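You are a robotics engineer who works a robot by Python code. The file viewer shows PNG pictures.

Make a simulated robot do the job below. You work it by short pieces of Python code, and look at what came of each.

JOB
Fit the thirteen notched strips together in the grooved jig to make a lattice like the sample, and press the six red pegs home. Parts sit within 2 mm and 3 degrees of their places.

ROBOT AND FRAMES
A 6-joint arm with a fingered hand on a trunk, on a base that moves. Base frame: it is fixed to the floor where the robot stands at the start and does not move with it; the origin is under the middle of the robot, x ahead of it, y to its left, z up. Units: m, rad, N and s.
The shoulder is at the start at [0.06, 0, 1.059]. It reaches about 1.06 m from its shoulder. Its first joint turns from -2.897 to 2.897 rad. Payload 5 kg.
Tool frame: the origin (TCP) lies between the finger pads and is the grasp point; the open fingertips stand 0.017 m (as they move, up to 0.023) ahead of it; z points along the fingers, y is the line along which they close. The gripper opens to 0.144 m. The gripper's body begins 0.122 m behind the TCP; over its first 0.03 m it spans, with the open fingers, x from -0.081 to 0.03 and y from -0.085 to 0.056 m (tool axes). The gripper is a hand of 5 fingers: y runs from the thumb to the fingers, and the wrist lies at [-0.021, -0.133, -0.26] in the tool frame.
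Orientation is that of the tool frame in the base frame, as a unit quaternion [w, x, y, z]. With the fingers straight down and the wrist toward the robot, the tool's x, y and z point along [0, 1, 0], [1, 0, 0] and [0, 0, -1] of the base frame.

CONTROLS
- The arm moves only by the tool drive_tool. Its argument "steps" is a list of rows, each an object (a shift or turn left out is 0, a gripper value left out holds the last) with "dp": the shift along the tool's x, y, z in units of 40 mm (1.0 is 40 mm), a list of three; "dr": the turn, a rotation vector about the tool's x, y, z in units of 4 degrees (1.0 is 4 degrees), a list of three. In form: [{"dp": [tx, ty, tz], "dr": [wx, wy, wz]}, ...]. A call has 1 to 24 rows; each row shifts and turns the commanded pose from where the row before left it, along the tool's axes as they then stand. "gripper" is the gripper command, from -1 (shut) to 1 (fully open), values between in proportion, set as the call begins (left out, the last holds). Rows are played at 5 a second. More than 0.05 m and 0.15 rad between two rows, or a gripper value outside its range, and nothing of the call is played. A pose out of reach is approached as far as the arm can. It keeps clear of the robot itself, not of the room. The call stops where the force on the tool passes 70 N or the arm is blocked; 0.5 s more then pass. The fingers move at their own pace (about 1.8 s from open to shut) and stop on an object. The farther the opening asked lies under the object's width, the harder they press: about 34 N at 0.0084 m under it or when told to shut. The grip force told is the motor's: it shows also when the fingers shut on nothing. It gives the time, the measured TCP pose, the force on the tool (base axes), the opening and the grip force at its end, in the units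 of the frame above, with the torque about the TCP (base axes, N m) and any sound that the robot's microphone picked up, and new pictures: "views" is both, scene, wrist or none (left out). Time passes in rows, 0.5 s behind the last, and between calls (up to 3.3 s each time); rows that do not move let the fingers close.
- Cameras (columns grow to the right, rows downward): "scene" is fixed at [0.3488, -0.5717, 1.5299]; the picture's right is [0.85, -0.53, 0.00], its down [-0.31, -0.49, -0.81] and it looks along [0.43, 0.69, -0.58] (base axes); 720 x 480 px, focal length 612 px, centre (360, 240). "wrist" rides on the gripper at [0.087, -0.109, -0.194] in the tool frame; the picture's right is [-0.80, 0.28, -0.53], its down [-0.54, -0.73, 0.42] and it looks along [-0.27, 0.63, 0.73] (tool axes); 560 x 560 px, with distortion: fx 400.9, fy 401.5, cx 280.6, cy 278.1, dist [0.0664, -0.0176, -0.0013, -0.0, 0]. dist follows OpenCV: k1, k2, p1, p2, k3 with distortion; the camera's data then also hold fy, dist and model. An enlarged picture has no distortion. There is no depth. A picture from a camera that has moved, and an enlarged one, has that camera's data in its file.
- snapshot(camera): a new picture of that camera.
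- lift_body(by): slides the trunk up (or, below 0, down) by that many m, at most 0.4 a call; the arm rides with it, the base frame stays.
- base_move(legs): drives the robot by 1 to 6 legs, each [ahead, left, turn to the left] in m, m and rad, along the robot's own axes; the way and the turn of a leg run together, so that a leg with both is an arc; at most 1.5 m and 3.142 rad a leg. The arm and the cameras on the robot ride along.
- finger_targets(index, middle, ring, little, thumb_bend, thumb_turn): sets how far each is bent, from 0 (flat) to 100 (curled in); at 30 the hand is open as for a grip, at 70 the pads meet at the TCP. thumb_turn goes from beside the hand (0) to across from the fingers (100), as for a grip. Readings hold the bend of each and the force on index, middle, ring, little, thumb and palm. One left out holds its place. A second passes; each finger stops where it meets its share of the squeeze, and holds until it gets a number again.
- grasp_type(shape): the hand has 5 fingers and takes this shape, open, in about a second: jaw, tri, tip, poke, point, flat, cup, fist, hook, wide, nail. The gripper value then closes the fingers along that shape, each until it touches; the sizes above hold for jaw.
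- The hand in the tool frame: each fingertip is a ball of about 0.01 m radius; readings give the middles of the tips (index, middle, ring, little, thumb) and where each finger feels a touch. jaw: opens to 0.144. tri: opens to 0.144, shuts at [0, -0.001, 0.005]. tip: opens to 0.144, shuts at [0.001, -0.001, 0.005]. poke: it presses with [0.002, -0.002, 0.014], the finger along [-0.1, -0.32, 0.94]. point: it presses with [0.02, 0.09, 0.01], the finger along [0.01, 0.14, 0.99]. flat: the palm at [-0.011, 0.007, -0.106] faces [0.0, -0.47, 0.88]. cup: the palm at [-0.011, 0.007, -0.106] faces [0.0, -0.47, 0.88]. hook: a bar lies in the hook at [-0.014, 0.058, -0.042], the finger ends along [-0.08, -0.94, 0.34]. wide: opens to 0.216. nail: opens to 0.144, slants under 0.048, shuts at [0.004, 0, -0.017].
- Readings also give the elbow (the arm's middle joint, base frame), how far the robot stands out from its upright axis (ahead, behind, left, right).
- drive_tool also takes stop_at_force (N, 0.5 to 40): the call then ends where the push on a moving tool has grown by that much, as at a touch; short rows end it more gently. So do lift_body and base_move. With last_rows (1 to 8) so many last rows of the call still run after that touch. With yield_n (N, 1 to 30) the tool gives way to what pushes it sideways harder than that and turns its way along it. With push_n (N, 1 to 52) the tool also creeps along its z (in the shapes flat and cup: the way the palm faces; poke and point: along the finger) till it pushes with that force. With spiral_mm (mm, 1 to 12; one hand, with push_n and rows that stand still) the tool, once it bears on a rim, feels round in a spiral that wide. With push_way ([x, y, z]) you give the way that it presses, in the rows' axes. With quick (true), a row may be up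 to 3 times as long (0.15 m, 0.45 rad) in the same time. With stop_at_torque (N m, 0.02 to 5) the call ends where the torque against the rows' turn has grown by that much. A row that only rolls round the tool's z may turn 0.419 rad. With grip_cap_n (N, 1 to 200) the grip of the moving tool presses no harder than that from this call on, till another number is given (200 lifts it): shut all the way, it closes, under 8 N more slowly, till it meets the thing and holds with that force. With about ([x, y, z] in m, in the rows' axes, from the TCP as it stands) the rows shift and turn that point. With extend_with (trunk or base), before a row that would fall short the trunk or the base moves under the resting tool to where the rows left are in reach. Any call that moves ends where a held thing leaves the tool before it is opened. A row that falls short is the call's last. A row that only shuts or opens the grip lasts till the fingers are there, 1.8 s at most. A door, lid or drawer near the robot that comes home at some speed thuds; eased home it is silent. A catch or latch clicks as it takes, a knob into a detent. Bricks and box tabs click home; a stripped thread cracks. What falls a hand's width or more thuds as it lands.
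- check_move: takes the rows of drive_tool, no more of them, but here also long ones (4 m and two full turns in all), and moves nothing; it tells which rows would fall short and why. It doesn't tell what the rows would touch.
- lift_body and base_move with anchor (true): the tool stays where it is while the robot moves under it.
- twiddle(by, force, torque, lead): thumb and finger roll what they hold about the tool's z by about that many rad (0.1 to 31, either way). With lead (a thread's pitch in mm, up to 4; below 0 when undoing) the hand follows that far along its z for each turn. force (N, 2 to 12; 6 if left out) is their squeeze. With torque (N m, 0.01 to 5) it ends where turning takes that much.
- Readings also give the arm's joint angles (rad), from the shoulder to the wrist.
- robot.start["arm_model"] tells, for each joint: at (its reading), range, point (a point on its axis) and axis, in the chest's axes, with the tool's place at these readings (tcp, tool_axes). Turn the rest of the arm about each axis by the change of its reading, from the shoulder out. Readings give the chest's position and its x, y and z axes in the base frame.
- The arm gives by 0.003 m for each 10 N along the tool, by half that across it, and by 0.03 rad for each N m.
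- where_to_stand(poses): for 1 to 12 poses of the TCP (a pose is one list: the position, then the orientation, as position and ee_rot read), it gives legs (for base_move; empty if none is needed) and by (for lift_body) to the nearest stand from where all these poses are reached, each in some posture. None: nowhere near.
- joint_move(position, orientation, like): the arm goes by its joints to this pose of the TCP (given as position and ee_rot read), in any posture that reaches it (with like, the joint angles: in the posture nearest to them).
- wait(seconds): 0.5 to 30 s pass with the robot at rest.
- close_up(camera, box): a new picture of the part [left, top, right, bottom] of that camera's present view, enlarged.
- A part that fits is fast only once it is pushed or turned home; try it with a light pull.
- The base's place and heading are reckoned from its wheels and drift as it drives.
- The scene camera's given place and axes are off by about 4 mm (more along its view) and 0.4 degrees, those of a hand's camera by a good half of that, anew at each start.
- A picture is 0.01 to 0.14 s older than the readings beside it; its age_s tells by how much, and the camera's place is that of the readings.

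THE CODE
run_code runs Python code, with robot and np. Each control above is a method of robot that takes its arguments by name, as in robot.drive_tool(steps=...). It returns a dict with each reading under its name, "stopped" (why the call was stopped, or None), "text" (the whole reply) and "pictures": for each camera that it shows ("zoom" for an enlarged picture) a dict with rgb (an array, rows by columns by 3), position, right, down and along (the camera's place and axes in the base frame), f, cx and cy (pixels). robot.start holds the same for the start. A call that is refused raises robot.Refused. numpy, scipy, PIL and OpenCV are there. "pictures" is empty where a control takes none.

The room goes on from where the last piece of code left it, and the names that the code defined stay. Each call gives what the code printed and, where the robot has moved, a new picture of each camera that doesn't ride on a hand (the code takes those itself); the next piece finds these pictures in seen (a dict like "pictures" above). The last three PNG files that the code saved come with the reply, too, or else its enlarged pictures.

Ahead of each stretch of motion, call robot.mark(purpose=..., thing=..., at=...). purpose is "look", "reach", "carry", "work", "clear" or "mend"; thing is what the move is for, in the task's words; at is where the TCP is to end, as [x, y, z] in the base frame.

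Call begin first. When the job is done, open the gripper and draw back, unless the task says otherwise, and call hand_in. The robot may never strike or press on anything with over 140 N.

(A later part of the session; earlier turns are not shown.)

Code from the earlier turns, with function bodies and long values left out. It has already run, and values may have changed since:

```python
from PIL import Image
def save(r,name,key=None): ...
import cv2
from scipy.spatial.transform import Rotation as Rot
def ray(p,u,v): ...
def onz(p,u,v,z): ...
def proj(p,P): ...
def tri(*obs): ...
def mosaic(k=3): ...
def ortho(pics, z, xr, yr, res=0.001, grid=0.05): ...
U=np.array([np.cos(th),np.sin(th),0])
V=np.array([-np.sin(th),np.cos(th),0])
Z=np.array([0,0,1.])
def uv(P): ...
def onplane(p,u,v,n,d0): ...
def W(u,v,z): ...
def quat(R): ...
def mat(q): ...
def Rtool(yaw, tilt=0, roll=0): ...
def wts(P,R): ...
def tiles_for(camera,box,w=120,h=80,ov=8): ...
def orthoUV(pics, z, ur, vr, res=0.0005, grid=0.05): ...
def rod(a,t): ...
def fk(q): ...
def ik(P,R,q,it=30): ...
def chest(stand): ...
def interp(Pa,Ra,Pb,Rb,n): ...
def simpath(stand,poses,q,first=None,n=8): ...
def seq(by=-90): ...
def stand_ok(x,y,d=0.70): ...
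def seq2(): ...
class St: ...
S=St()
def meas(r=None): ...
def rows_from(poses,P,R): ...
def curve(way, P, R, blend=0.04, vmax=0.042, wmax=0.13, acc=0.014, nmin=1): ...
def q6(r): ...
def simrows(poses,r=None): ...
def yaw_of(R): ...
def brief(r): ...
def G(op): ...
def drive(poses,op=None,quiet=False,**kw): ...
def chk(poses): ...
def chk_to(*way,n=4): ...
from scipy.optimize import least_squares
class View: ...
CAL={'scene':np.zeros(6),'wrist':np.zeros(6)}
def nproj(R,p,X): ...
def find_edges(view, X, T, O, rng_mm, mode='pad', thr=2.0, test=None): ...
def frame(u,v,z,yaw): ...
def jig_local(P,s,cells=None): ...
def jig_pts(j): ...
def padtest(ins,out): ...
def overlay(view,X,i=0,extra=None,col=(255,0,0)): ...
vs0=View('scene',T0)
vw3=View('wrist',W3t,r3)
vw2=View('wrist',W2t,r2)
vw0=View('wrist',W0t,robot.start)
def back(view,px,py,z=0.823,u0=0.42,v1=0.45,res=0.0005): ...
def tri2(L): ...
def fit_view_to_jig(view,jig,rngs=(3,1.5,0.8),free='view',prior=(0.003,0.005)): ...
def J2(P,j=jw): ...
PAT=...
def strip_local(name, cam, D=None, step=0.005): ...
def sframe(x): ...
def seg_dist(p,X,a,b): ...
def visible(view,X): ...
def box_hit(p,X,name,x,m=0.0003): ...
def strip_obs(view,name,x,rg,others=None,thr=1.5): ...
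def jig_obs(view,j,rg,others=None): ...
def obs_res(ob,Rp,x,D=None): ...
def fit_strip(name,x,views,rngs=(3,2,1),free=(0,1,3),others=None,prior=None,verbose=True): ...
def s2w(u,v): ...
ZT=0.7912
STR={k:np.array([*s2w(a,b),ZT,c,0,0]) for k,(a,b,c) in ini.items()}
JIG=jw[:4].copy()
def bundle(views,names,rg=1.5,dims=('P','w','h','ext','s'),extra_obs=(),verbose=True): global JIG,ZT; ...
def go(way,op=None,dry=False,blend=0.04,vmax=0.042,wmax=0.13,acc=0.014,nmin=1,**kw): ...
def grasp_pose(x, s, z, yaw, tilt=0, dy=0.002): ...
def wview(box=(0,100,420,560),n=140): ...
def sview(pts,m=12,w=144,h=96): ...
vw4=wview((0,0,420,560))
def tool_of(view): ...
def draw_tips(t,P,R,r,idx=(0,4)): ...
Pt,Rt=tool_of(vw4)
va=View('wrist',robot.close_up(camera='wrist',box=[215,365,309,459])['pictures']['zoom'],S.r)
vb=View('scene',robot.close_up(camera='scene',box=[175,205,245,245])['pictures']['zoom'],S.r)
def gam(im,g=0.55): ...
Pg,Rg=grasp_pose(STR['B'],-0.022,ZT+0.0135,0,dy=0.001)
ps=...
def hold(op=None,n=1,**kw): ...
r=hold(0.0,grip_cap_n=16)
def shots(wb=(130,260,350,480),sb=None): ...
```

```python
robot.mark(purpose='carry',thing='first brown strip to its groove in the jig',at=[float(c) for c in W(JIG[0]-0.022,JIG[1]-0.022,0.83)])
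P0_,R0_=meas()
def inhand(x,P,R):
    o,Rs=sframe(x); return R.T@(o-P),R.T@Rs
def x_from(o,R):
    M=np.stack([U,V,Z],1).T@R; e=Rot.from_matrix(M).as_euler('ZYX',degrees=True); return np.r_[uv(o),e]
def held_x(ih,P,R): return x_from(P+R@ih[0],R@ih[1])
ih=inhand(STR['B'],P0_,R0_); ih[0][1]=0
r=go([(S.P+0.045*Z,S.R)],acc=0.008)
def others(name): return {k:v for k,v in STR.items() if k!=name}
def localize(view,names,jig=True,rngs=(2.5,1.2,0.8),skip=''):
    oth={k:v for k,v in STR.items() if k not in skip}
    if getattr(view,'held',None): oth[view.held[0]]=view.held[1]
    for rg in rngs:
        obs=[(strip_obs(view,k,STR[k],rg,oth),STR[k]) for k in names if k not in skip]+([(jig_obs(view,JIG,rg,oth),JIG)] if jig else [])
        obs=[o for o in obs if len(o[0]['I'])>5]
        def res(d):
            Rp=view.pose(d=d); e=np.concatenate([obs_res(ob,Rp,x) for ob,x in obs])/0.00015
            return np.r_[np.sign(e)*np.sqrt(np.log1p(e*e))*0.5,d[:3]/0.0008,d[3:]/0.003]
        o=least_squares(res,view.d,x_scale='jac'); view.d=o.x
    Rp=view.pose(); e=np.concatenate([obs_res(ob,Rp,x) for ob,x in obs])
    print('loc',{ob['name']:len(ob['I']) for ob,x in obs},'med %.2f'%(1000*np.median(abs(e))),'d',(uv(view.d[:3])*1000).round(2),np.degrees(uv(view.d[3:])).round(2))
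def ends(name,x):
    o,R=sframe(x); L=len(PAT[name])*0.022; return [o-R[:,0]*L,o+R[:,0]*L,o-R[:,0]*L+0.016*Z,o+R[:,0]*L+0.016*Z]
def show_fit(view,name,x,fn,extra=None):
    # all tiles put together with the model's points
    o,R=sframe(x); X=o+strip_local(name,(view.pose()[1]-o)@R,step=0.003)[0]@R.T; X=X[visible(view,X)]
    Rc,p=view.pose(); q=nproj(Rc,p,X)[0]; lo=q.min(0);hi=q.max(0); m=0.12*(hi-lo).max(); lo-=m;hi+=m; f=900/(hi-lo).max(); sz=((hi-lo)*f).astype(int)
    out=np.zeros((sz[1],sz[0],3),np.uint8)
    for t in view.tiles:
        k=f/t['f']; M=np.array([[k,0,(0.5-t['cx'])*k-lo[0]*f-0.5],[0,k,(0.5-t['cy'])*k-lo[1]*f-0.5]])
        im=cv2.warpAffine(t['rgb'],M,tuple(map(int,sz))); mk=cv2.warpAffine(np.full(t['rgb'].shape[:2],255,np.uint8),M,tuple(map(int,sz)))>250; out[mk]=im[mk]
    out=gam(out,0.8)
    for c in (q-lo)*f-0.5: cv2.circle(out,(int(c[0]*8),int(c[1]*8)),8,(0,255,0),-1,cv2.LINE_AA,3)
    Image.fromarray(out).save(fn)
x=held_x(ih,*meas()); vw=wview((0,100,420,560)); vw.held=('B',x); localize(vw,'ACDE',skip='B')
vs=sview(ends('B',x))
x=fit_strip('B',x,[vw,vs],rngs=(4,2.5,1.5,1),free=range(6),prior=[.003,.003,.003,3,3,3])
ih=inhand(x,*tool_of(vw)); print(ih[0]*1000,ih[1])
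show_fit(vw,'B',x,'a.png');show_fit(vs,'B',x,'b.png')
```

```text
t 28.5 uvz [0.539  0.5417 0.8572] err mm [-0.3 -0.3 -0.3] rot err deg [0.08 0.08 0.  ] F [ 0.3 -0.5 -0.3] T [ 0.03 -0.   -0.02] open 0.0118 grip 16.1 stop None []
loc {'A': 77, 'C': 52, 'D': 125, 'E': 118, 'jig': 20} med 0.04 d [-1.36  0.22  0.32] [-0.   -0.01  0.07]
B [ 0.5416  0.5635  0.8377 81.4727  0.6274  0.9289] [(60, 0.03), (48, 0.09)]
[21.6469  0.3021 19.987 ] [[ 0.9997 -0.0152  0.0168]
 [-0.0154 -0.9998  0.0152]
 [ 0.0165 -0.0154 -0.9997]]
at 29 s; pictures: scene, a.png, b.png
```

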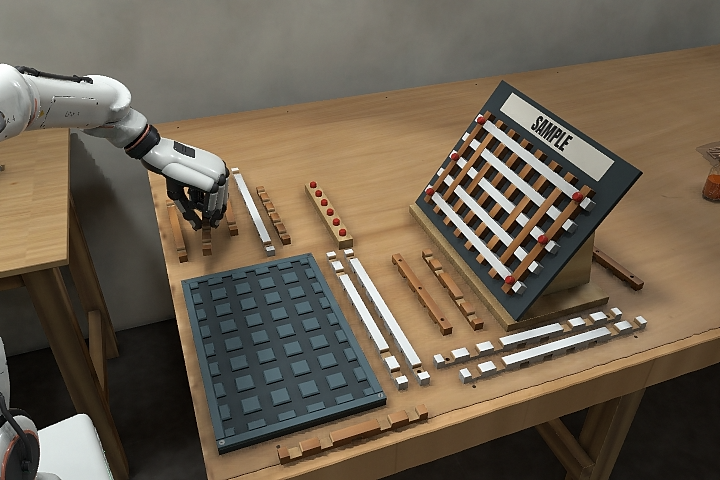

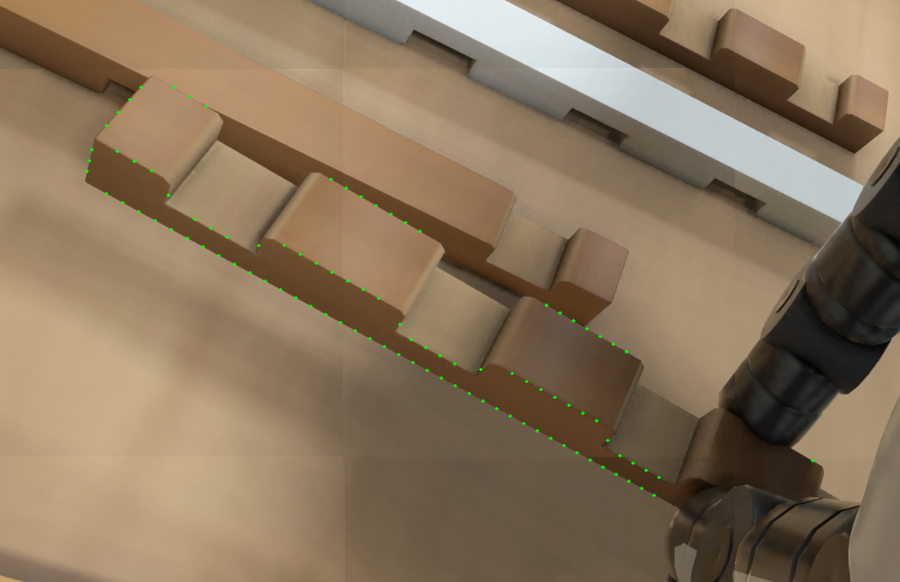

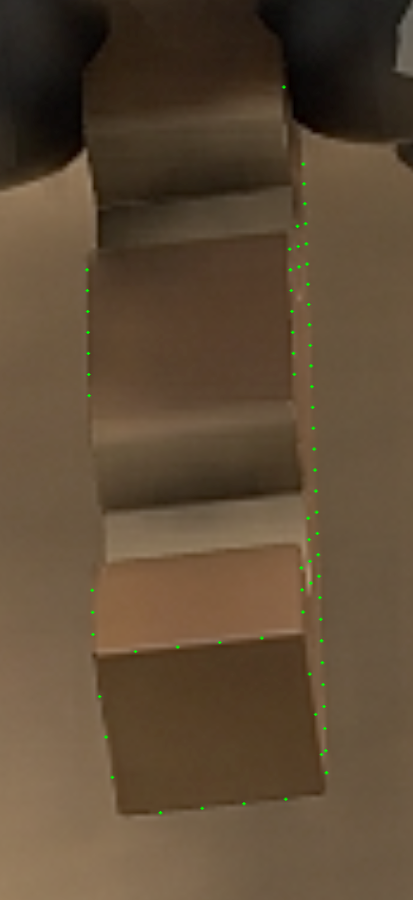

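```python
ZF=JIG[2]-0.003
def slot(a,b,dz,white,flip=False):
    o,R=frame(*JIG); c=o+R@np.array([a,b,0]); return np.r_[uv(c)[:2],ZF+dz,JIG[3]+(90 if white else 0)+(180 if flip else 0),0,0]
def tool_for(x,ih):
    o,Rs=sframe(x); R=Rs@ih[1].T; return o-R@ih[0],R
def rel(name,x,tg):
    o,R=sframe(tg); L=len(PAT[name])*0.022; e=ends(name,x)
    a=(e[0]-o)@R+[L,0,0]; b=(e[1]-o)@R-[L,0,0]
    print('off target (along, across, up) mm: end0',(a*1000).round(2),'end1',(b*1000).round(2),'roll %.2f'%x[5]); return a,b
def survey(name,ih,tg,names,rngs=(4,2.5,1.5,1),wbox=(0,60,420,560),show=True):
    x=held_x(ih,*meas()); vw=wview(wbox); vw.held=(name,x); localize(vw,names,skip=name)
    x=held_x(ih,*tool_of(vw)); vs=sview(ends(name,x))
    x=fit_strip(name,x,[vw,vs],rngs=rngs,free=range(6),prior=[.003,.003,.003,3,3,3],others=None)
    S.P,S.R=tool_of(vw); ih=inhand(x,S.P,S.R); print('in hand',(ih[0]*1000).round(2),np.degrees(Rot.from_matrix(ih[1]@np.diag([1,-1,-1])).as_rotvec()).round(2))
    rel(name,x,tg)
    if show: show_fit(vw,name,x,'a.png');show_fit(vs,name,x,'b.png')
    return x,ih,vw,vs
S.P,S.R=tool_of(vw)
tg=slot(0,-0.022,0,False)
Ph,Rh=tool_for(slot(0,-0.022,0.013,False),ih)
r=go([(Ph+0.025*Z,Rh),(Ph,Rh)],blend=0.03)
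x,ih,vw5,vs=survey('B',ih,tg,'FGHIJKM')
```

```text
t 32.1 uvz [0.5725 0.2216 0.8393] err mm [ 1.5 -1.2  1.6] rot err deg [-0.27 -0.31  0.12] F [ 0.9  0.5 -0.7] T [ 0.02 -0.01  0.  ] open 0.0117 grip 16.4 stop None []
loc {'F': 66, 'G': 37, 'M': 114, 'jig': 188} med 0.05 d [ 1.02  0.07 -0.38] [ 0.09 -0.09  0.06]
B [0.5931 0.2222 0.8182 0.4731 2.6564 0.9857] [(61, 0.02), (106, 0.05)]
in hand [18.7  -0.99 20.86] [ 2.01 -4.02 -1.44]
off target (along, across, up) mm: end0 [ 0.31 -1.04 18.17] end1 [0.06 1.83 7.98] roll 0.99
at 32 s; pictures: scene, a.png, b.png
```

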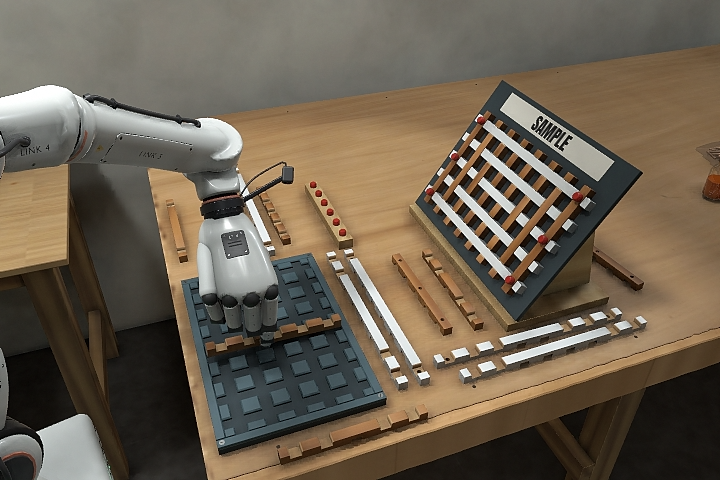

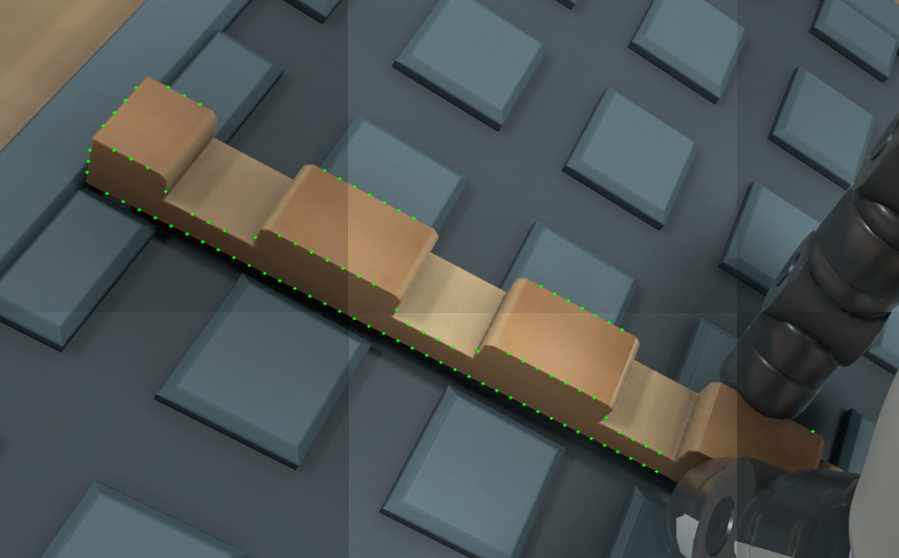

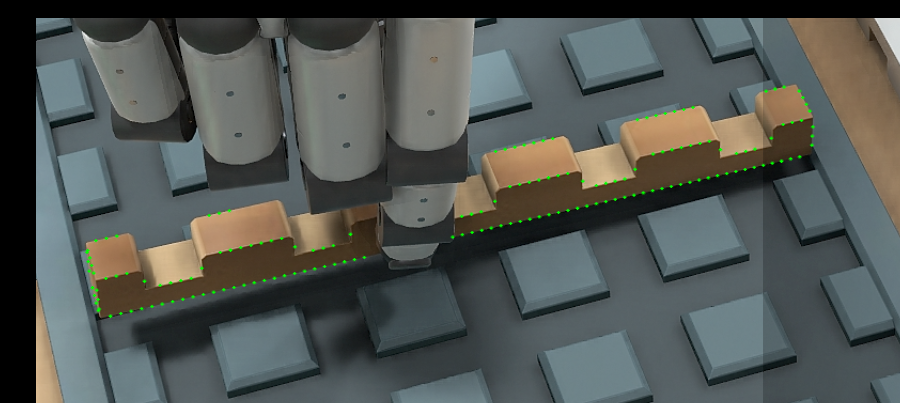

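```python
def lower(name,x,ih,tg,dz_mid,dz_slow,dz_end,pitch=0.0,f=3,step=0.001,**kw):
    def at(dz):
        y=tg.copy(); y[2]+=dz; y[4]=pitch; y[5]=x[5]; return tool_for(y,ih)
    ps=curve([at(dz_mid),at(dz_slow)],S.P,S.R,vmax=0.005,acc=0.005,wmax=0.05,blend=0.002)
    ps+=[at(d) for d in np.arange(dz_slow-step,dz_end-1e-6,-step)]
    c=chk(ps[:24]); assert c.startswith('every'),c
    r=drive(ps,stop_at_force=f,**kw)
    print('strip bottom now above floor mm',round(1000*(held_x(ih,*meas())[2]-tg[2]),2),'touch',r.get('touch'),r['finger forces']); return r
r=lower('B',x,ih,tg,0.010,0.005,0.0,pitch=-0.5)
x,ih,vw6,vs=survey('B',ih,tg,'FGHIJKM')
```

```text
t 34.0 uvz [0.5716 0.2231 0.8288] err mm [-1.1  1.4  4.4] rot err deg [-0.05  0.37 -0.2 ] F [-0.3 -0.3  0.8] T [0.04 0.02 0.03] open 0.0116 grip 16.0 stop stopped in row 7: the force on the tool changed by as much as was asked; the commanded pose now lies on the row's line, as far along as the tool got []
strip bottom now above floor mm 4.23 touch [[0.0018, 0.0075, 0.0053], None, None, None, [0.0003, -0.0074, 0.0038]] [14.9, 0.0, 0.1, 0.0, 15.2, 0.0]
loc {'F': 65, 'G': 36, 'M': 113, 'jig': 193} med 0.05 d [-0.19  0.47 -0.21] [ 0.12 -0.08 -0.02]
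B [ 0.5937  0.223   0.8097 -0.2805 -0.1705  1.053 ] [(60, 0.04), (97, 0.03)]
in hand [20.62 -0.01 20.16] [ 2.01 -4.07 -1.62]
off target (along, across, up) mm: end0 [0.69 1.34 4.23] end1 [0.69 1.13 4.89] roll 1.05
at 34 s; pictures: scene, a.png, b.png
```

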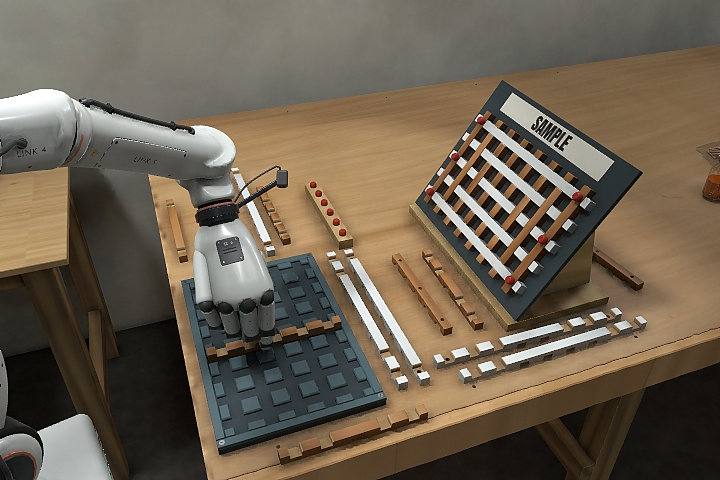

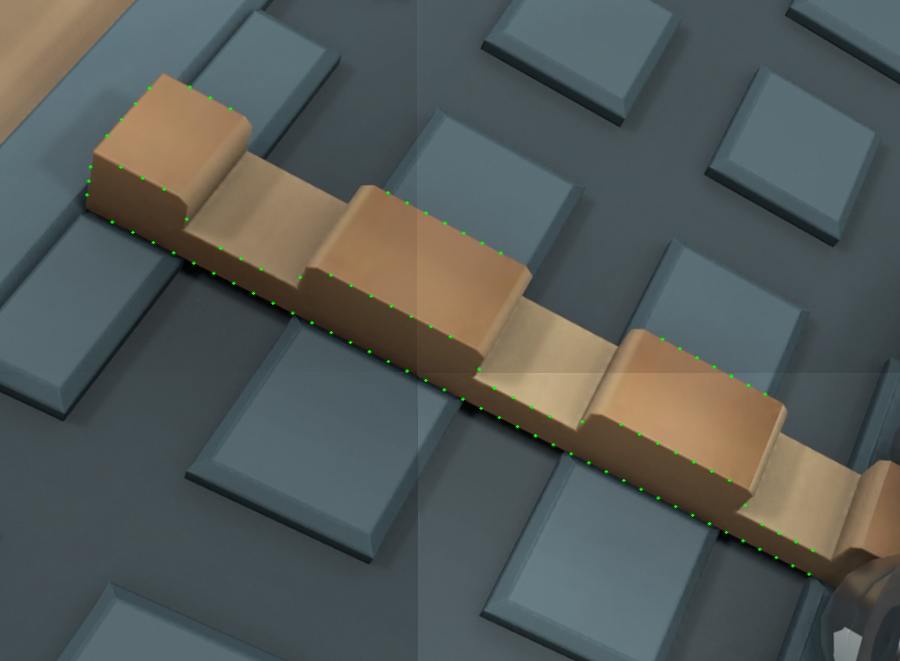

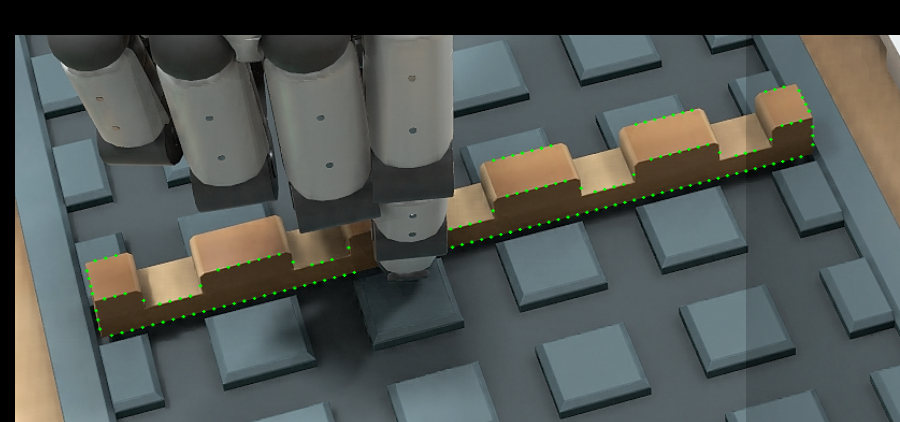

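```python
Ms=[]
for v in (vw0,vw2,vw3,vw4,vw5,vw6):
    P,R=meas(v.r); Ms.append(np.r_[R.T@(v.p0-P),Rot.from_matrix(R.T@v.R0).as_rotvec()])
Ms=np.array(Ms); print((Ms[:,:3]*1000).round(2)); print(np.degrees(Ms[:,3:]).round(2))
MNT=np.median(Ms,0)
def tool_of(view):
    Rc,pc=view.pose(); Rm=Rot.from_rotvec(MNT[3:]).as_matrix()
    pm=MNT[:3]+Rm@CAL['wrist'][:3]; Rm=Rm@Rot.from_rotvec(CAL['wrist'][3:]).as_matrix()
    R=Rc@Rm.T; return pc-R@pm,R
for v in (vw4,vw5,vw6): print((uv(tool_of(v)[0]-meas(v.r)[0])*1000).round(2))
r=drive([(S.P-0.0004*U-0.0006*V,S.R),(S.P-0.0007*U-0.0012*V,S.R)])
robot.mark(purpose='clear',thing='first brown strip',at=[float(c) for c in S.P])
r=hold(0.026)
vs=sview(ends('B',tg)); y=fit_strip('B',tg,[vs],free=(0,1,2,3,4),rngs=(3,1.5,1)); rel('B',y,tg)
show_fit(vs,'B',y,'a.png')
```

```text
[[  87.28 -108.18 -195.52]
 [  85.55 -109.69 -193.17]
 [  85.2  -109.04 -195.04]
 [  87.47 -110.52 -194.5 ]
 [  86.48 -109.97 -194.03]
 [  87.92 -109.42 -194.82]]
[[-35.15  45.82 142.3 ]
 [-34.89  45.91 142.32]
 [-34.55  45.93 142.33]
 [-35.09  45.89 142.3 ]
 [-35.25  45.89 142.28]
 [-35.1   45.97 142.12]]
[-0.56  0.64 -0.54]
[ 0.64  0.68 -1.14]
[ 1.14  0.33 -0.11]
t 34.5 uvz [0.5697 0.2205 0.8285] err mm [-1.2 -2.3  0.3] rot err deg [-0.11 -0.03  0.02] F [0.4 1.5 1.4] T [0.08 0.01 0.  ] open 0.0116 grip 16.3 stop None []
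t 36.2 uvz [0.5695 0.22   0.8286] err mm [-1.4 -2.9  0.4] rot err deg [-0.11 -0.03  0.02] F [-0.1 -0.2  1.7] T [ 0.05 -0.02  0.02] open 0.0292 grip 0.0 stop None []
B [ 0.5928  0.2201  0.807  -0.0308  0.0898  0.    ] [(78, 0.06)]
off target (along, across, up) mm: end0 [-0.19 -2.07  2.08] end1 [-0.19 -1.3   1.74] roll 0.00
at 36 s; pictures: scene, a.png
```

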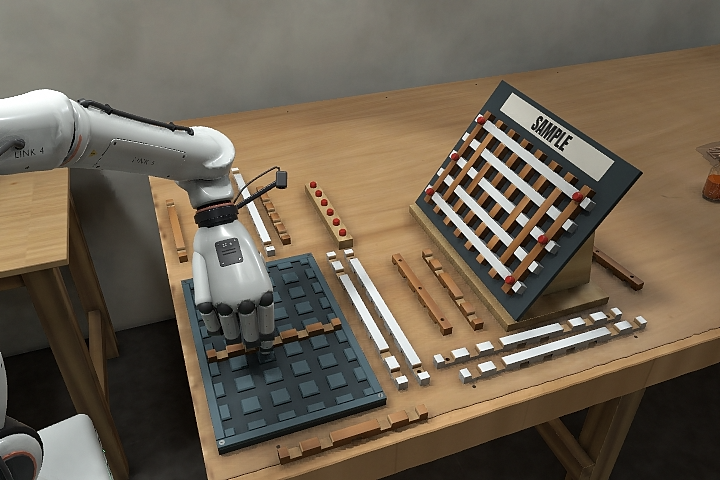

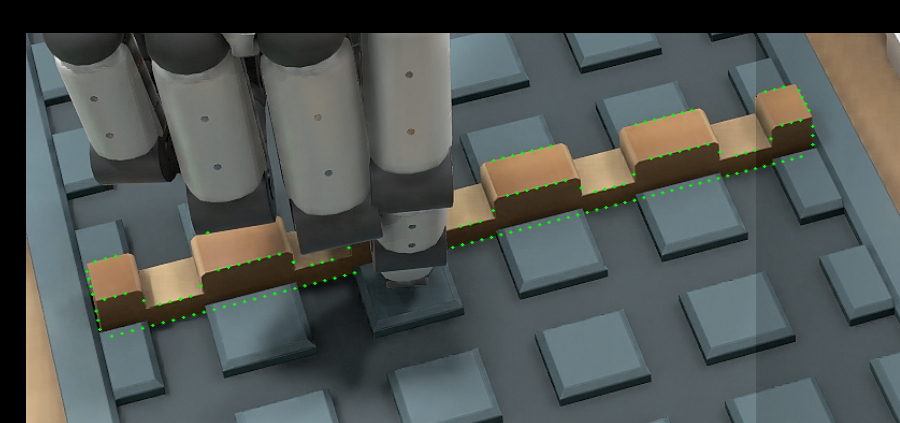

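```python
def strip_obs(view,name,x,rg,others=None,thr=1.5):
    o,R=sframe(x); p=view.pose()[1]; cam=(p-o)@R
    Xl,T,O=strip_local(name,cam); X=o+Xl@R.T; ok=visible(view,X)
    oj,Rj=frame(*JIG); Xj=(X-oj)@Rj
    ok&=~((abs(Xj[:,0])<0.125)&(abs(Xj[:,1])<0.19)&(Xj[:,2]<0.0027))
    for k,y in (others or {}).items():
        if k!=name: ok&=~box_hit(p,X,k,y)
    ii=np.where(ok)[0]
    if not len(ii): return dict(view=view,name=name,cam=cam,I=ii,F=np.zeros((0,2)),N=np.zeros((0,2)),Xl=Xl[ii])
    I,F,N,Sg=find_edges(view,X[ii],T[ii]@R.T,O[ii]@R.T,rg,'any',thr)
    return dict(view=view,name=name,cam=cam,I=ii[I],F=F,N=N,Xl=Xl[ii[I]])
STR['B']=tg.copy()
vw7=wview((0,60,420,560)); localize(vw7,'FGHIJKM')
y=fit_strip('B',tg,[vs,vw7],free=range(6),rngs=(3,1.5,1),prior=[.003,.003,.003,3,3,3]); rel('B',y,tg)
show_fit(vw7,'B',y,'a.png')
print(uv(tool_of(vw7)[0]),uv(tool_of(vw6)[0]),uv(tool_of(vw5)[0]))
for v in (vw5,vw6,vw7): print(v.r['joint angles'], v.r['chest position'], uv(np.array(v.r['position'])))
```

```text
loc {'F': 64, 'G': 33, 'M': 113, 'jig': 188} med 0.05 d [ 2.04  0.6  -0.82] [ 0.07 -0.08 -0.01]
B [ 0.5932  0.2218  0.8054 -0.1065  0.0113  0.321 ] [(58, 0.07), (43, 0.02)]
off target (along, across, up) mm: end0 [ 0.23 -0.25  0.35] end1 [0.23 0.22 0.31] roll 0.32
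[0.571  0.2214 0.8285] [0.5727 0.2234 0.8287] [0.5731 0.2223 0.8382]
[-0.543, 0.162, 0.0, 1.943, -1.061, 1.85, 1.899] [0.1495, 0.001, 0.929] [0.5725 0.2216 0.8393]
[-0.562, 0.157, 0.0, 1.979, -1.052, 1.796, 1.998] [0.1495, 0.001, 0.929] [0.5716 0.2231 0.8288]
[-0.562, 0.15, 0.0, 1.988, -1.051, 1.792, 2.0] [0.1494, 0.001, 0.929] [0.5695 0.22   0.8286]
at 36 s; pictures: a.png
```

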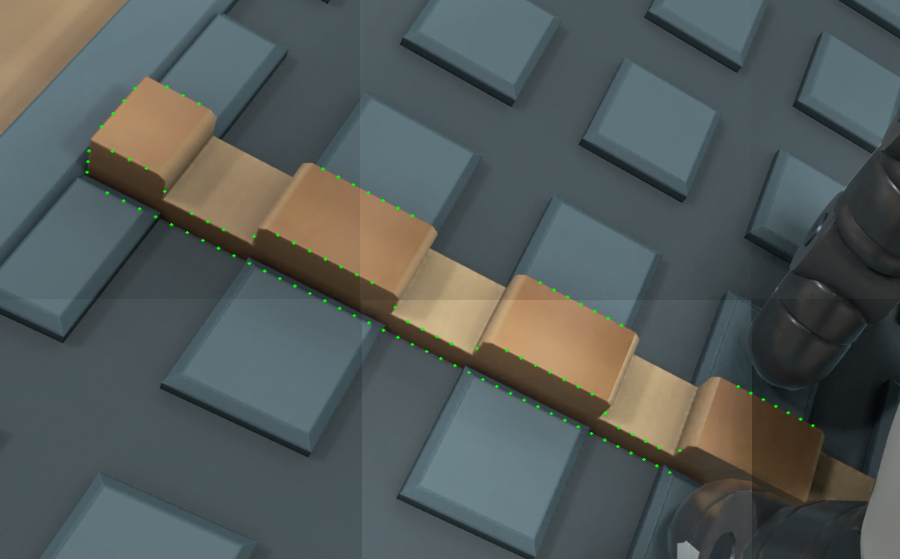

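```python
ZF=0.8054; STR['B']=y.copy(); DONE='B'
S.P,S.R=tool_of(vw7)
ZG=0.8117
def tips(r=None):
    r=r or S.r; ft=np.array(r['fingertips']); return uv(S.P+S.R@ft[0]),uv(S.P+S.R@ft[4])
oE,RE=sframe(STR['E']); cE=oE-0.022*RE[:,0]
Rg=Rtool(STR['E'][3]-90)
Dface=STR['D'][0]+0.008
def at_thumb(du,z): return W(Dface+du+0.0242,cE@V-0.0005,z)
Ph=at_thumb(0.012,ZG+0.024)
robot.mark(purpose='reach',thing='second brown strip (five top notches)',at=[float(c) for c in Ph-0.024*Z])
r=go([(S.P+0.045*Z,S.R),(Ph+0.035*Z,Rg),(Ph,Rg)],blend=0.025)
vw=wview((0,60,420,560)); localize(vw,'ACDE'); S.P,S.R=tool_of(vw); print(uv(S.P-Ph)*1000,tips(),r['fingertips'],Dface,uv(cE))
shots()
```

```text
t 40.0 uvz [0.6915 0.5857 0.8339] err mm [ 0.3  0.7 -1.8] rot err deg [-0.09  0.07 -0.2 ] F [-0.2 -0.9 -0.3] T [ 0.04 -0.    0.02] open 0.0288 grip 0.1 stop None []
loc {'C': 29, 'D': 110, 'E': 66} med 0.03 d [-0.99  1.4   0.67] [ 0.1   0.21 -0.01]
[-0.085   1.5853 -1.8452] (array([0.7138, 0.5878, 0.8291]), array([0.667 , 0.5864, 0.83  ])) [[0.0009, 0.0227, 0.0047], [-0.0129, -0.0048, -0.0666], [-0.0345, -0.0101, -0.078], [-0.0521, -0.0106, -0.0884], [0.0002, -0.0242, 0.004]] 0.6550660746032787 [0.6854 0.5855 0.7934]
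at 40 s; pictures: scene, a.png, b.png
```

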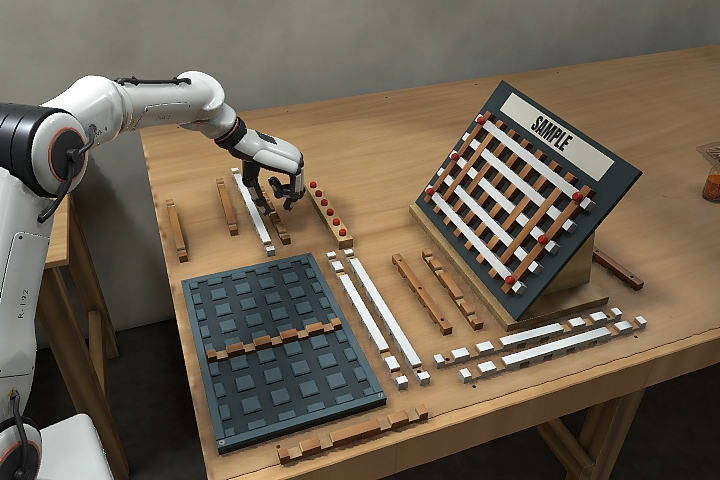

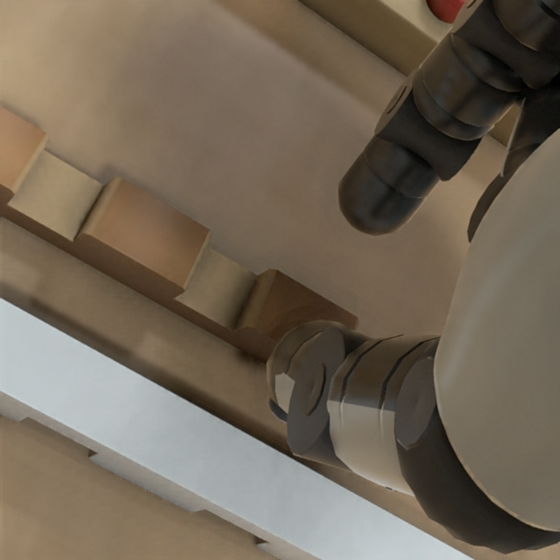

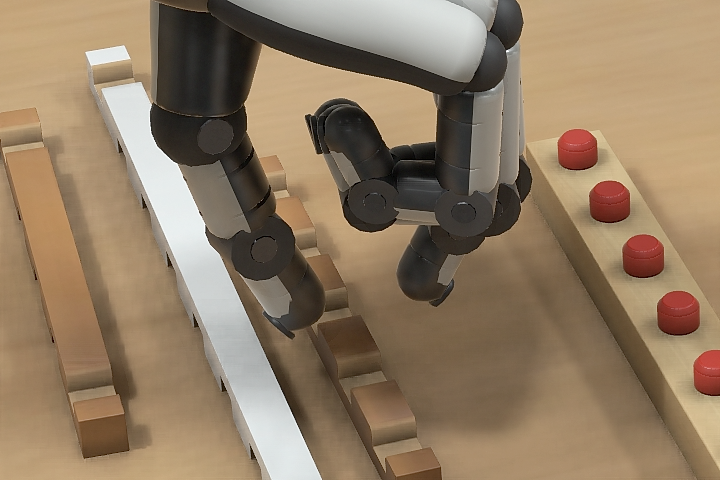

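```python
ps=curve([(at_thumb(0.012,0.8190),Rg)],S.P,S.R,vmax=0.006,acc=0.005)+[(at_thumb(d,0.8188),Rg) for d in (0.0135,0.017,0.0205,0.0225)]
assert chk(ps).startswith('every')
r=drive(ps,stop_at_force=6); print(r.get('touch'))
vw=wview((0,60,420,560)); localize(vw,'AC',jig=False); vs=sview(ends('E',STR['E'])+ends('D',STR['D']))
y=STR['E']+[0.008,0,0,3,0,0]
y=fit_strip('E',y,[vs,vw],rngs=(6,4,2,1)); yD=fit_strip('D',STR['D'],[vs,vw])
show_fit(vw,'E',y,'a.png'); show_fit(vs,'E',y,'b.png')
```

```text
t 42.1 uvz [0.7029 0.5825 0.821 ] err mm [ 1.1 -2.5  2.2] rot err deg [ 0.    0.   -0.29] F [-0.2 -0.9  0.1] T [ 0.   -0.01  0.03] open 0.0287 grip 0.0 stop None []
None
loc {'C': 17} med 0.02 d [ 0.19 -0.01  0.17] [-0.01 -0.03  0.03]
E [ 0.6932  0.6077  0.7934 95.9762  0.      0.    ] [(59, 0.05), (67, 0.05)]
D [ 0.647   0.6465  0.7934 90.0845  0.      0.    ] [(179, 0.06), (110, 0.04)]
at 42 s; pictures: scene, a.png, b.png
```

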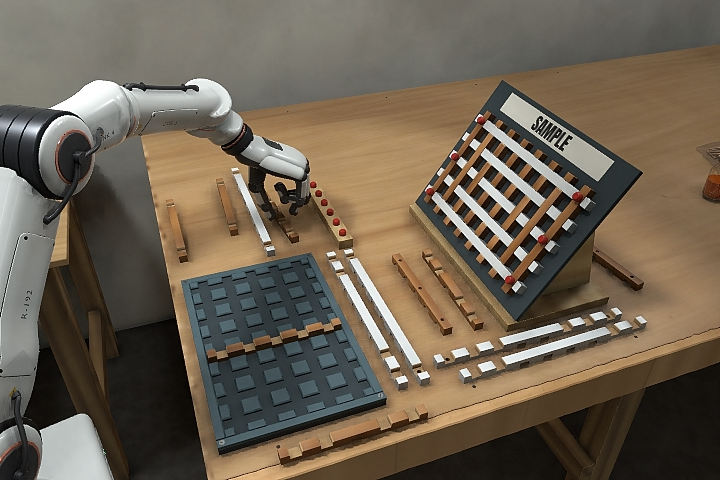

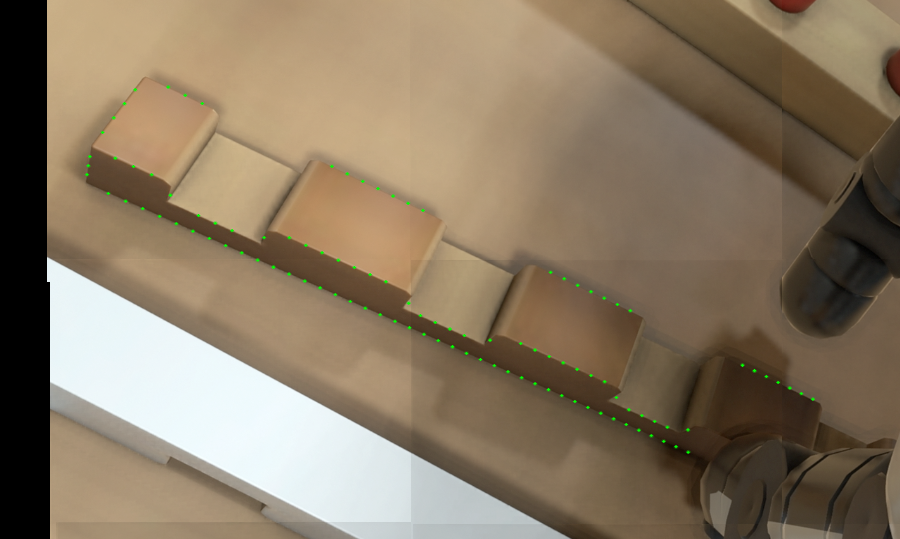

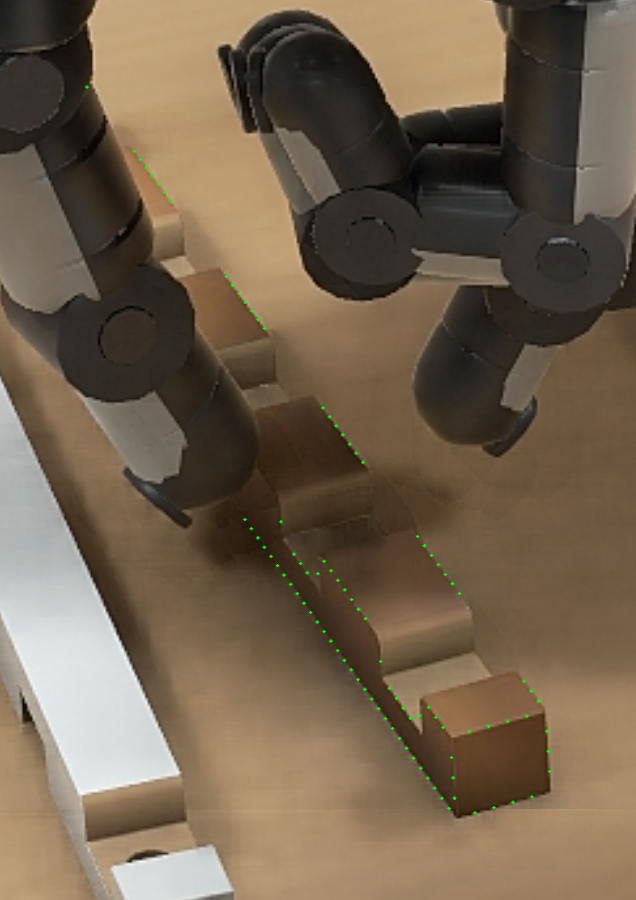

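```python
STR['E']=y.copy(); STR['D']=yD.copy()
LOG=[]
def sync(view,k=0.5):
    P,R=tool_of(view); e=Rot.from_matrix(R@S.R.T).as_rotvec()
    LOG.append((view.r['clock'],S.P.copy(),S.R.copy(),P,R,q6(view.r)))
    print('vision-cmd mm',(uv(P-S.P)*1000).round(2),'deg',np.degrees(uv(e)).round(2))
    S.P=S.P+k*(P-S.P); S.R=Rot.from_rotvec(k*e).as_matrix()@S.R
def drive(poses,op=None,quiet=False,**kw):
    for k in range(0,len(poses),24):
        ch=poses[k:k+24]; rows=rows_from(ch,S.P,S.R); start=(S.P,S.R)
        a=dict(steps=rows,**kw)
        if op is not None and k==0: a['gripper']=G(op)
        r=robot.drive_tool(**a); S.r=r; S.P,S.R=ch[-1]
        if r['stopped']:
            # the command now lies on the path, as far along as the tool got
            P,R=meas(r); pts=[start]+list(ch); best=None
            for a_,b_ in zip(pts[:-1],pts[1:]):
                d=b_[0]-a_[0]; t=np.clip((P-a_[0])@d/max(d@d,1e-12),0,1); c=a_[0]+t*d
                if best is None or np.linalg.norm(c-P)<best[0]: best=(np.linalg.norm(c-P),c,b_[1] if t>0.5 else a_[1])
            S.P,S.R=best[1],best[2]
        if not quiet: brief(r)
        if r['stopped']: break
        if 'push_n' in kw or 'yield_n' in kw: S.P,S.R=meas(r)
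    return r
localize(vw,'ACDE',jig=False); sync(vw)
def down_grip(Pg,Rg,via=None,cap=24):
    way=(via or [])+[(Pg+0.003*Z,Rg)]
    ps=curve(way,S.P,S.R,vmax=0.005,acc=0.005,wmax=0.04,blend=0.003)+[(Pg+(0.003-0.001*k)*Z,Rg) for k in range(1,7)]
    c=chk(ps[:24]); assert c.startswith('every'),c
    r=drive(ps,stop_at_force=3); print('touch',r.get('touch'))
    return r
Pg,Rg=grasp_pose(STR['E'],-0.022,ZG-0.005,0,dy=0.0); Pg=Pg+0.003*Rg[:,1]; print(uv(Pg))
r=down_grip(Pg,Rg,via=[(Pg+0.0075*Z,Rg)])
if meas()[0][2]<ZG+0.0025:
    r=hold(0.0,grip_cap_n=24); print(r['touch'],r['fingertips'])
shots()
```

```text
loc {'C': 17, 'D': 110, 'E': 64} med 0.03 d [0.38 0.   0.55] [-0.04  0.04  0.04]
vision-cmd mm [-0.07 -0.93  1.58] deg [-0.16  0.03 -0.24]
[0.6985 0.5857 0.8117]
t 44.5 uvz [0.6993 0.5852 0.8125] err mm [ 0.8 -0.5  0. ] rot err deg [ 0.18 -0.14 -0.11] F [-0.6 -0.1  2.3] T [-0.01  0.05  0.02] open 0.029 grip 0.1 stop stopped in row 9: the force on the tool changed by as much as was asked; the commanded pose now lies on the row's line, as far along as the tool got []
touch [None, None, None, None, [0.0049, -0.0294, 0.0179]]
t 45.6 uvz [0.7001 0.5833 0.813 ] err mm [ 1.6 -2.4  0.5] rot err deg [ 0.21 -0.3  -0.03] F [0.8 0.7 2.4] T [-0.02 -0.07 -0.01] open 0.0085 grip 23.9 stop None []
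[[0.0024, 0.0109, 0.0094], None, None, None, [0.0006, -0.0078, 0.0048]] [[0.0019, 0.0158, 0.0065], [-0.0123, -0.0054, -0.0682], [-0.0351, -0.0094, -0.0793], [-0.0508, -0.0106, -0.0889], [0.0004, -0.0162, 0.0042]]
at 46 s; pictures: scene, a.png, b.png
```

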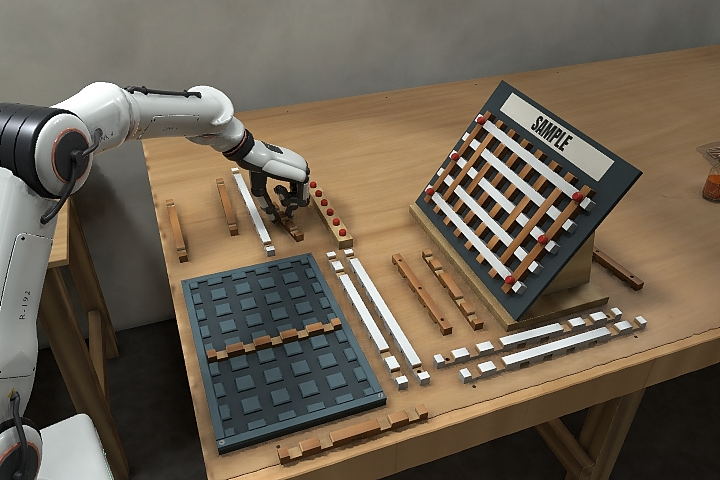

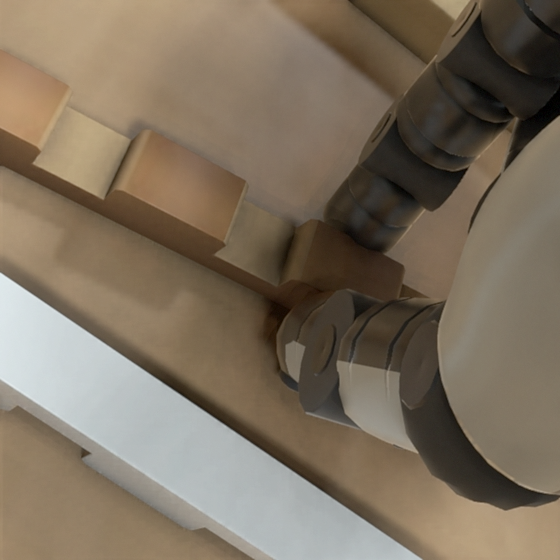

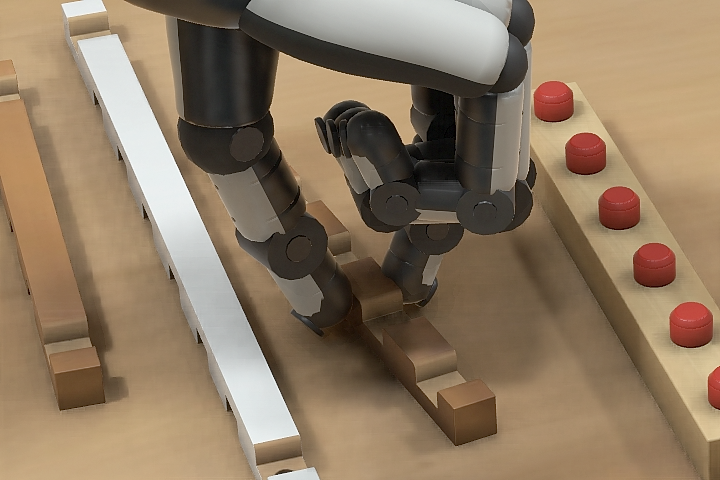

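```python
def nominal_ih(name,P,R,droop=0.0):
    p,M=inhand(STR[name],P,R); p[1]=0; p[2]+=0.001
    c=np.array([0.001,0,0.005]); Rd=Rot.from_euler('y',droop,degrees=True).as_matrix()
    return c+Rd@(p-c),Rd@M
ih=nominal_ih('E',S.P,S.R,-2.0); print(ih)
tg=slot(0,0.022,0,False)
Ph,Rh=tool_for(slot(0,0.022,0.015,False),ih)
robot.mark(purpose='carry',thing='second brown strip to its groove in the jig',at=[float(c) for c in Ph-0.011*Z])
r=go([(S.P+0.05*Z,S.R),(Ph+0.03*Z,Rh),(Ph,Rh)],blend=0.025)
def survey(name,ih,tg,names,rngs=(4,2.5,1.5,1),wbox=(0,60,420,560),show=True,k=0.5):
    x=held_x(ih,*meas()); vw=wview(wbox); vw.held=(name,x); localize(vw,names,skip=name)
    Pt,Rt=tool_of(vw); x=held_x(ih,Pt,Rt); vs=sview(ends(name,x))
    oth={kk:STR[kk] for kk in DONE}
    x=fit_strip(name,x,[vw,vs],rngs=rngs,free=range(6),prior=[.003,.003,.003,3,3,3],others=oth)
    ih=inhand(x,Pt,Rt); print('in hand',(ih[0]*1000).round(2),np.degrees(Rot.from_matrix(ih[1]@np.diag([1,-1,-1]) if ih[1][0,0]>0 else ih[1]@np.diag([-1,1,-1])).as_rotvec()).round(2))
    sync(vw,k); rel(name,x,tg)
    if show: show_fit(vw,name,x,'a.png');show_fit(vs,name,x,'b.png')
    return x,ih,vw,vs
x,ih,vw,vs=survey('E',ih,tg,'FGHIJKMB',rngs=(6,4,2.5,1.5,1))
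```

```text
(array([0.022 , 0.    , 0.0209]), array([[ 0.9994,  0.    ,  0.0349],
       [ 0.    , -1.    ,  0.    ],
       [ 0.0349,  0.    , -0.9994]]))
t 49.5 uvz [0.5718 0.2627 0.8419] err mm [ 1.3 -3.1  1.4] rot err deg [-0.01 -0.19  0.28] F [-0.   0.7 -0.2] T [ 0.   -0.01 -0.04] open 0.0098 grip 24.3 stop None []
loc {'F': 92, 'G': 54, 'M': 110, 'B': 40, 'jig': 193} med 0.05 d [ 1.48  0.19 -0.58] [ 0.09 -0.05  0.07]
E [ 0.5971  0.2609  0.8244 -2.5649 -1.6664  2.1436] [(62, 0.02), (98, 0.04)]
in hand [23.45  3.02 18.54] [ 2.   -0.54  2.79]
vision-cmd mm [ 2.44 -2.01  1.48] deg [ 0.05 -0.26  0.39]
off target (along, across, up) mm: end0 [ 4.1  -0.24 15.78] end1 [ 3.81 -9.44 22.18] roll 2.14
at 49 s; pictures: scene, a.png, b.png
```

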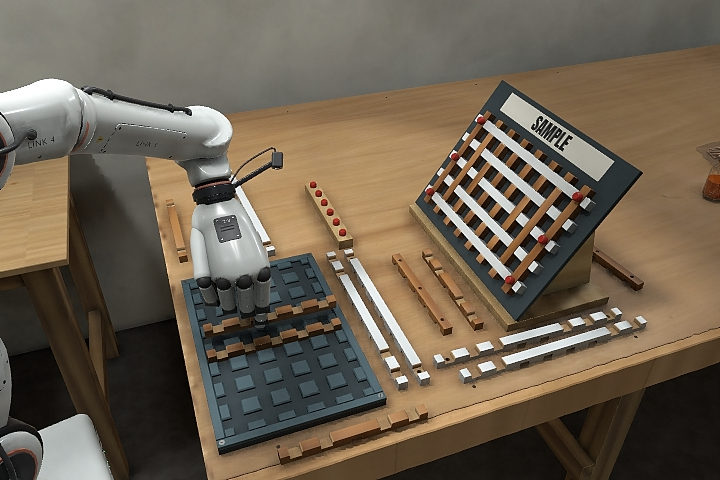

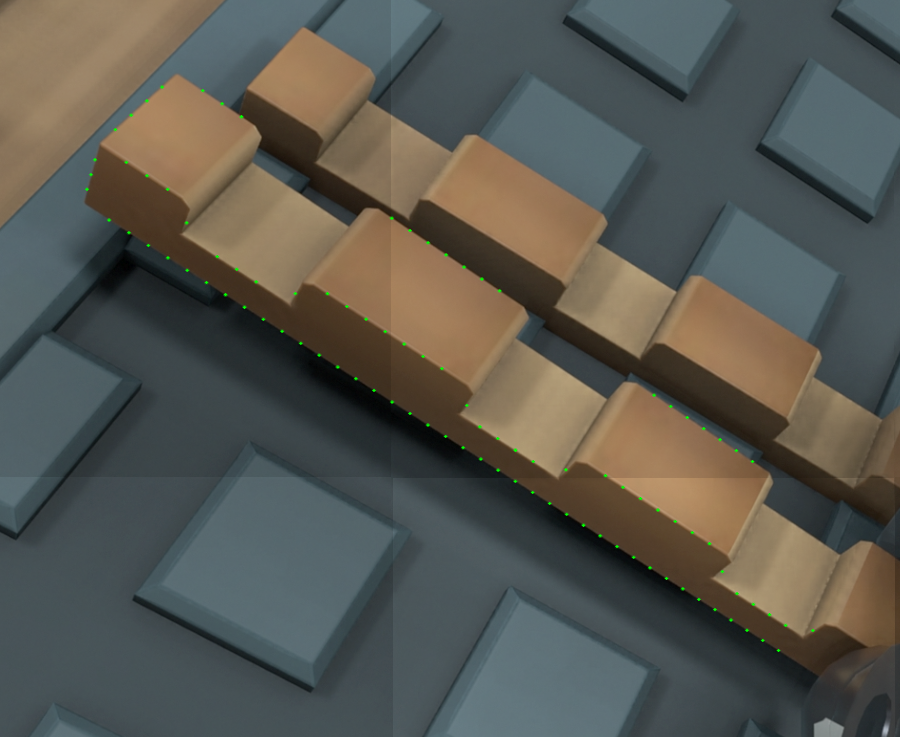

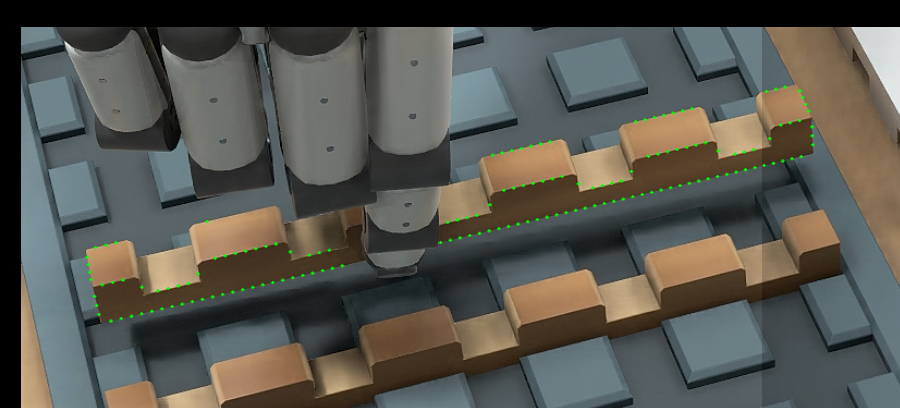

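```python
sync(vw,0.6)
def aim(tg,x,ih,dz,pitch=0.0,roll=None):
    y=tg.copy(); y[2]+=dz; y[4]=pitch; y[5]=x[5]*0.5 if roll is None else roll; return tool_for(y,ih)
r=go([aim(tg,x,ih,0.013),aim(tg,x,ih,0.008)],vmax=0.005,acc=0.005,wmax=0.04,blend=0.003)
x,ih,vw,vs=survey('E',ih,tg,'FGHIJKMB',show=False)
```

```text
vision-cmd mm [ 1.22 -1.    0.74] deg [ 0.03 -0.13  0.19]
t 50.5 uvz [0.5681 0.2683 0.8304] err mm [-1.3  0.3 -1.3] rot err deg [-0.13 -0.35 -0.32] F [-0.3  0.5 -1.1] T [ 0.01  0.01 -0.02] open 0.0099 grip 24.2 stop None []
loc {'F': 91, 'G': 34, 'M': 99, 'B': 40, 'jig': 220} med 0.05 d [ 1.   -0.31  0.47] [0.   0.01 0.01]
E [ 0.5925  0.2676  0.812   1.7692 -0.1532  1.3882] [(63, 0.02), (107, 0.04)]
in hand [23.    2.01 18.41] [ 2.44 -0.67  0.67]
vision-cmd mm [-0.25  0.88 -1.64] deg [-0.1  -0.29 -0.13]
off target (along, across, up) mm: end0 [-0.59 -2.04  6.29] end1 [-0.73  5.62  6.88] roll 1.39
at 51 s; pictures: scene, 365_zoom.png, 366_zoom.png, 367_zoom.png
```

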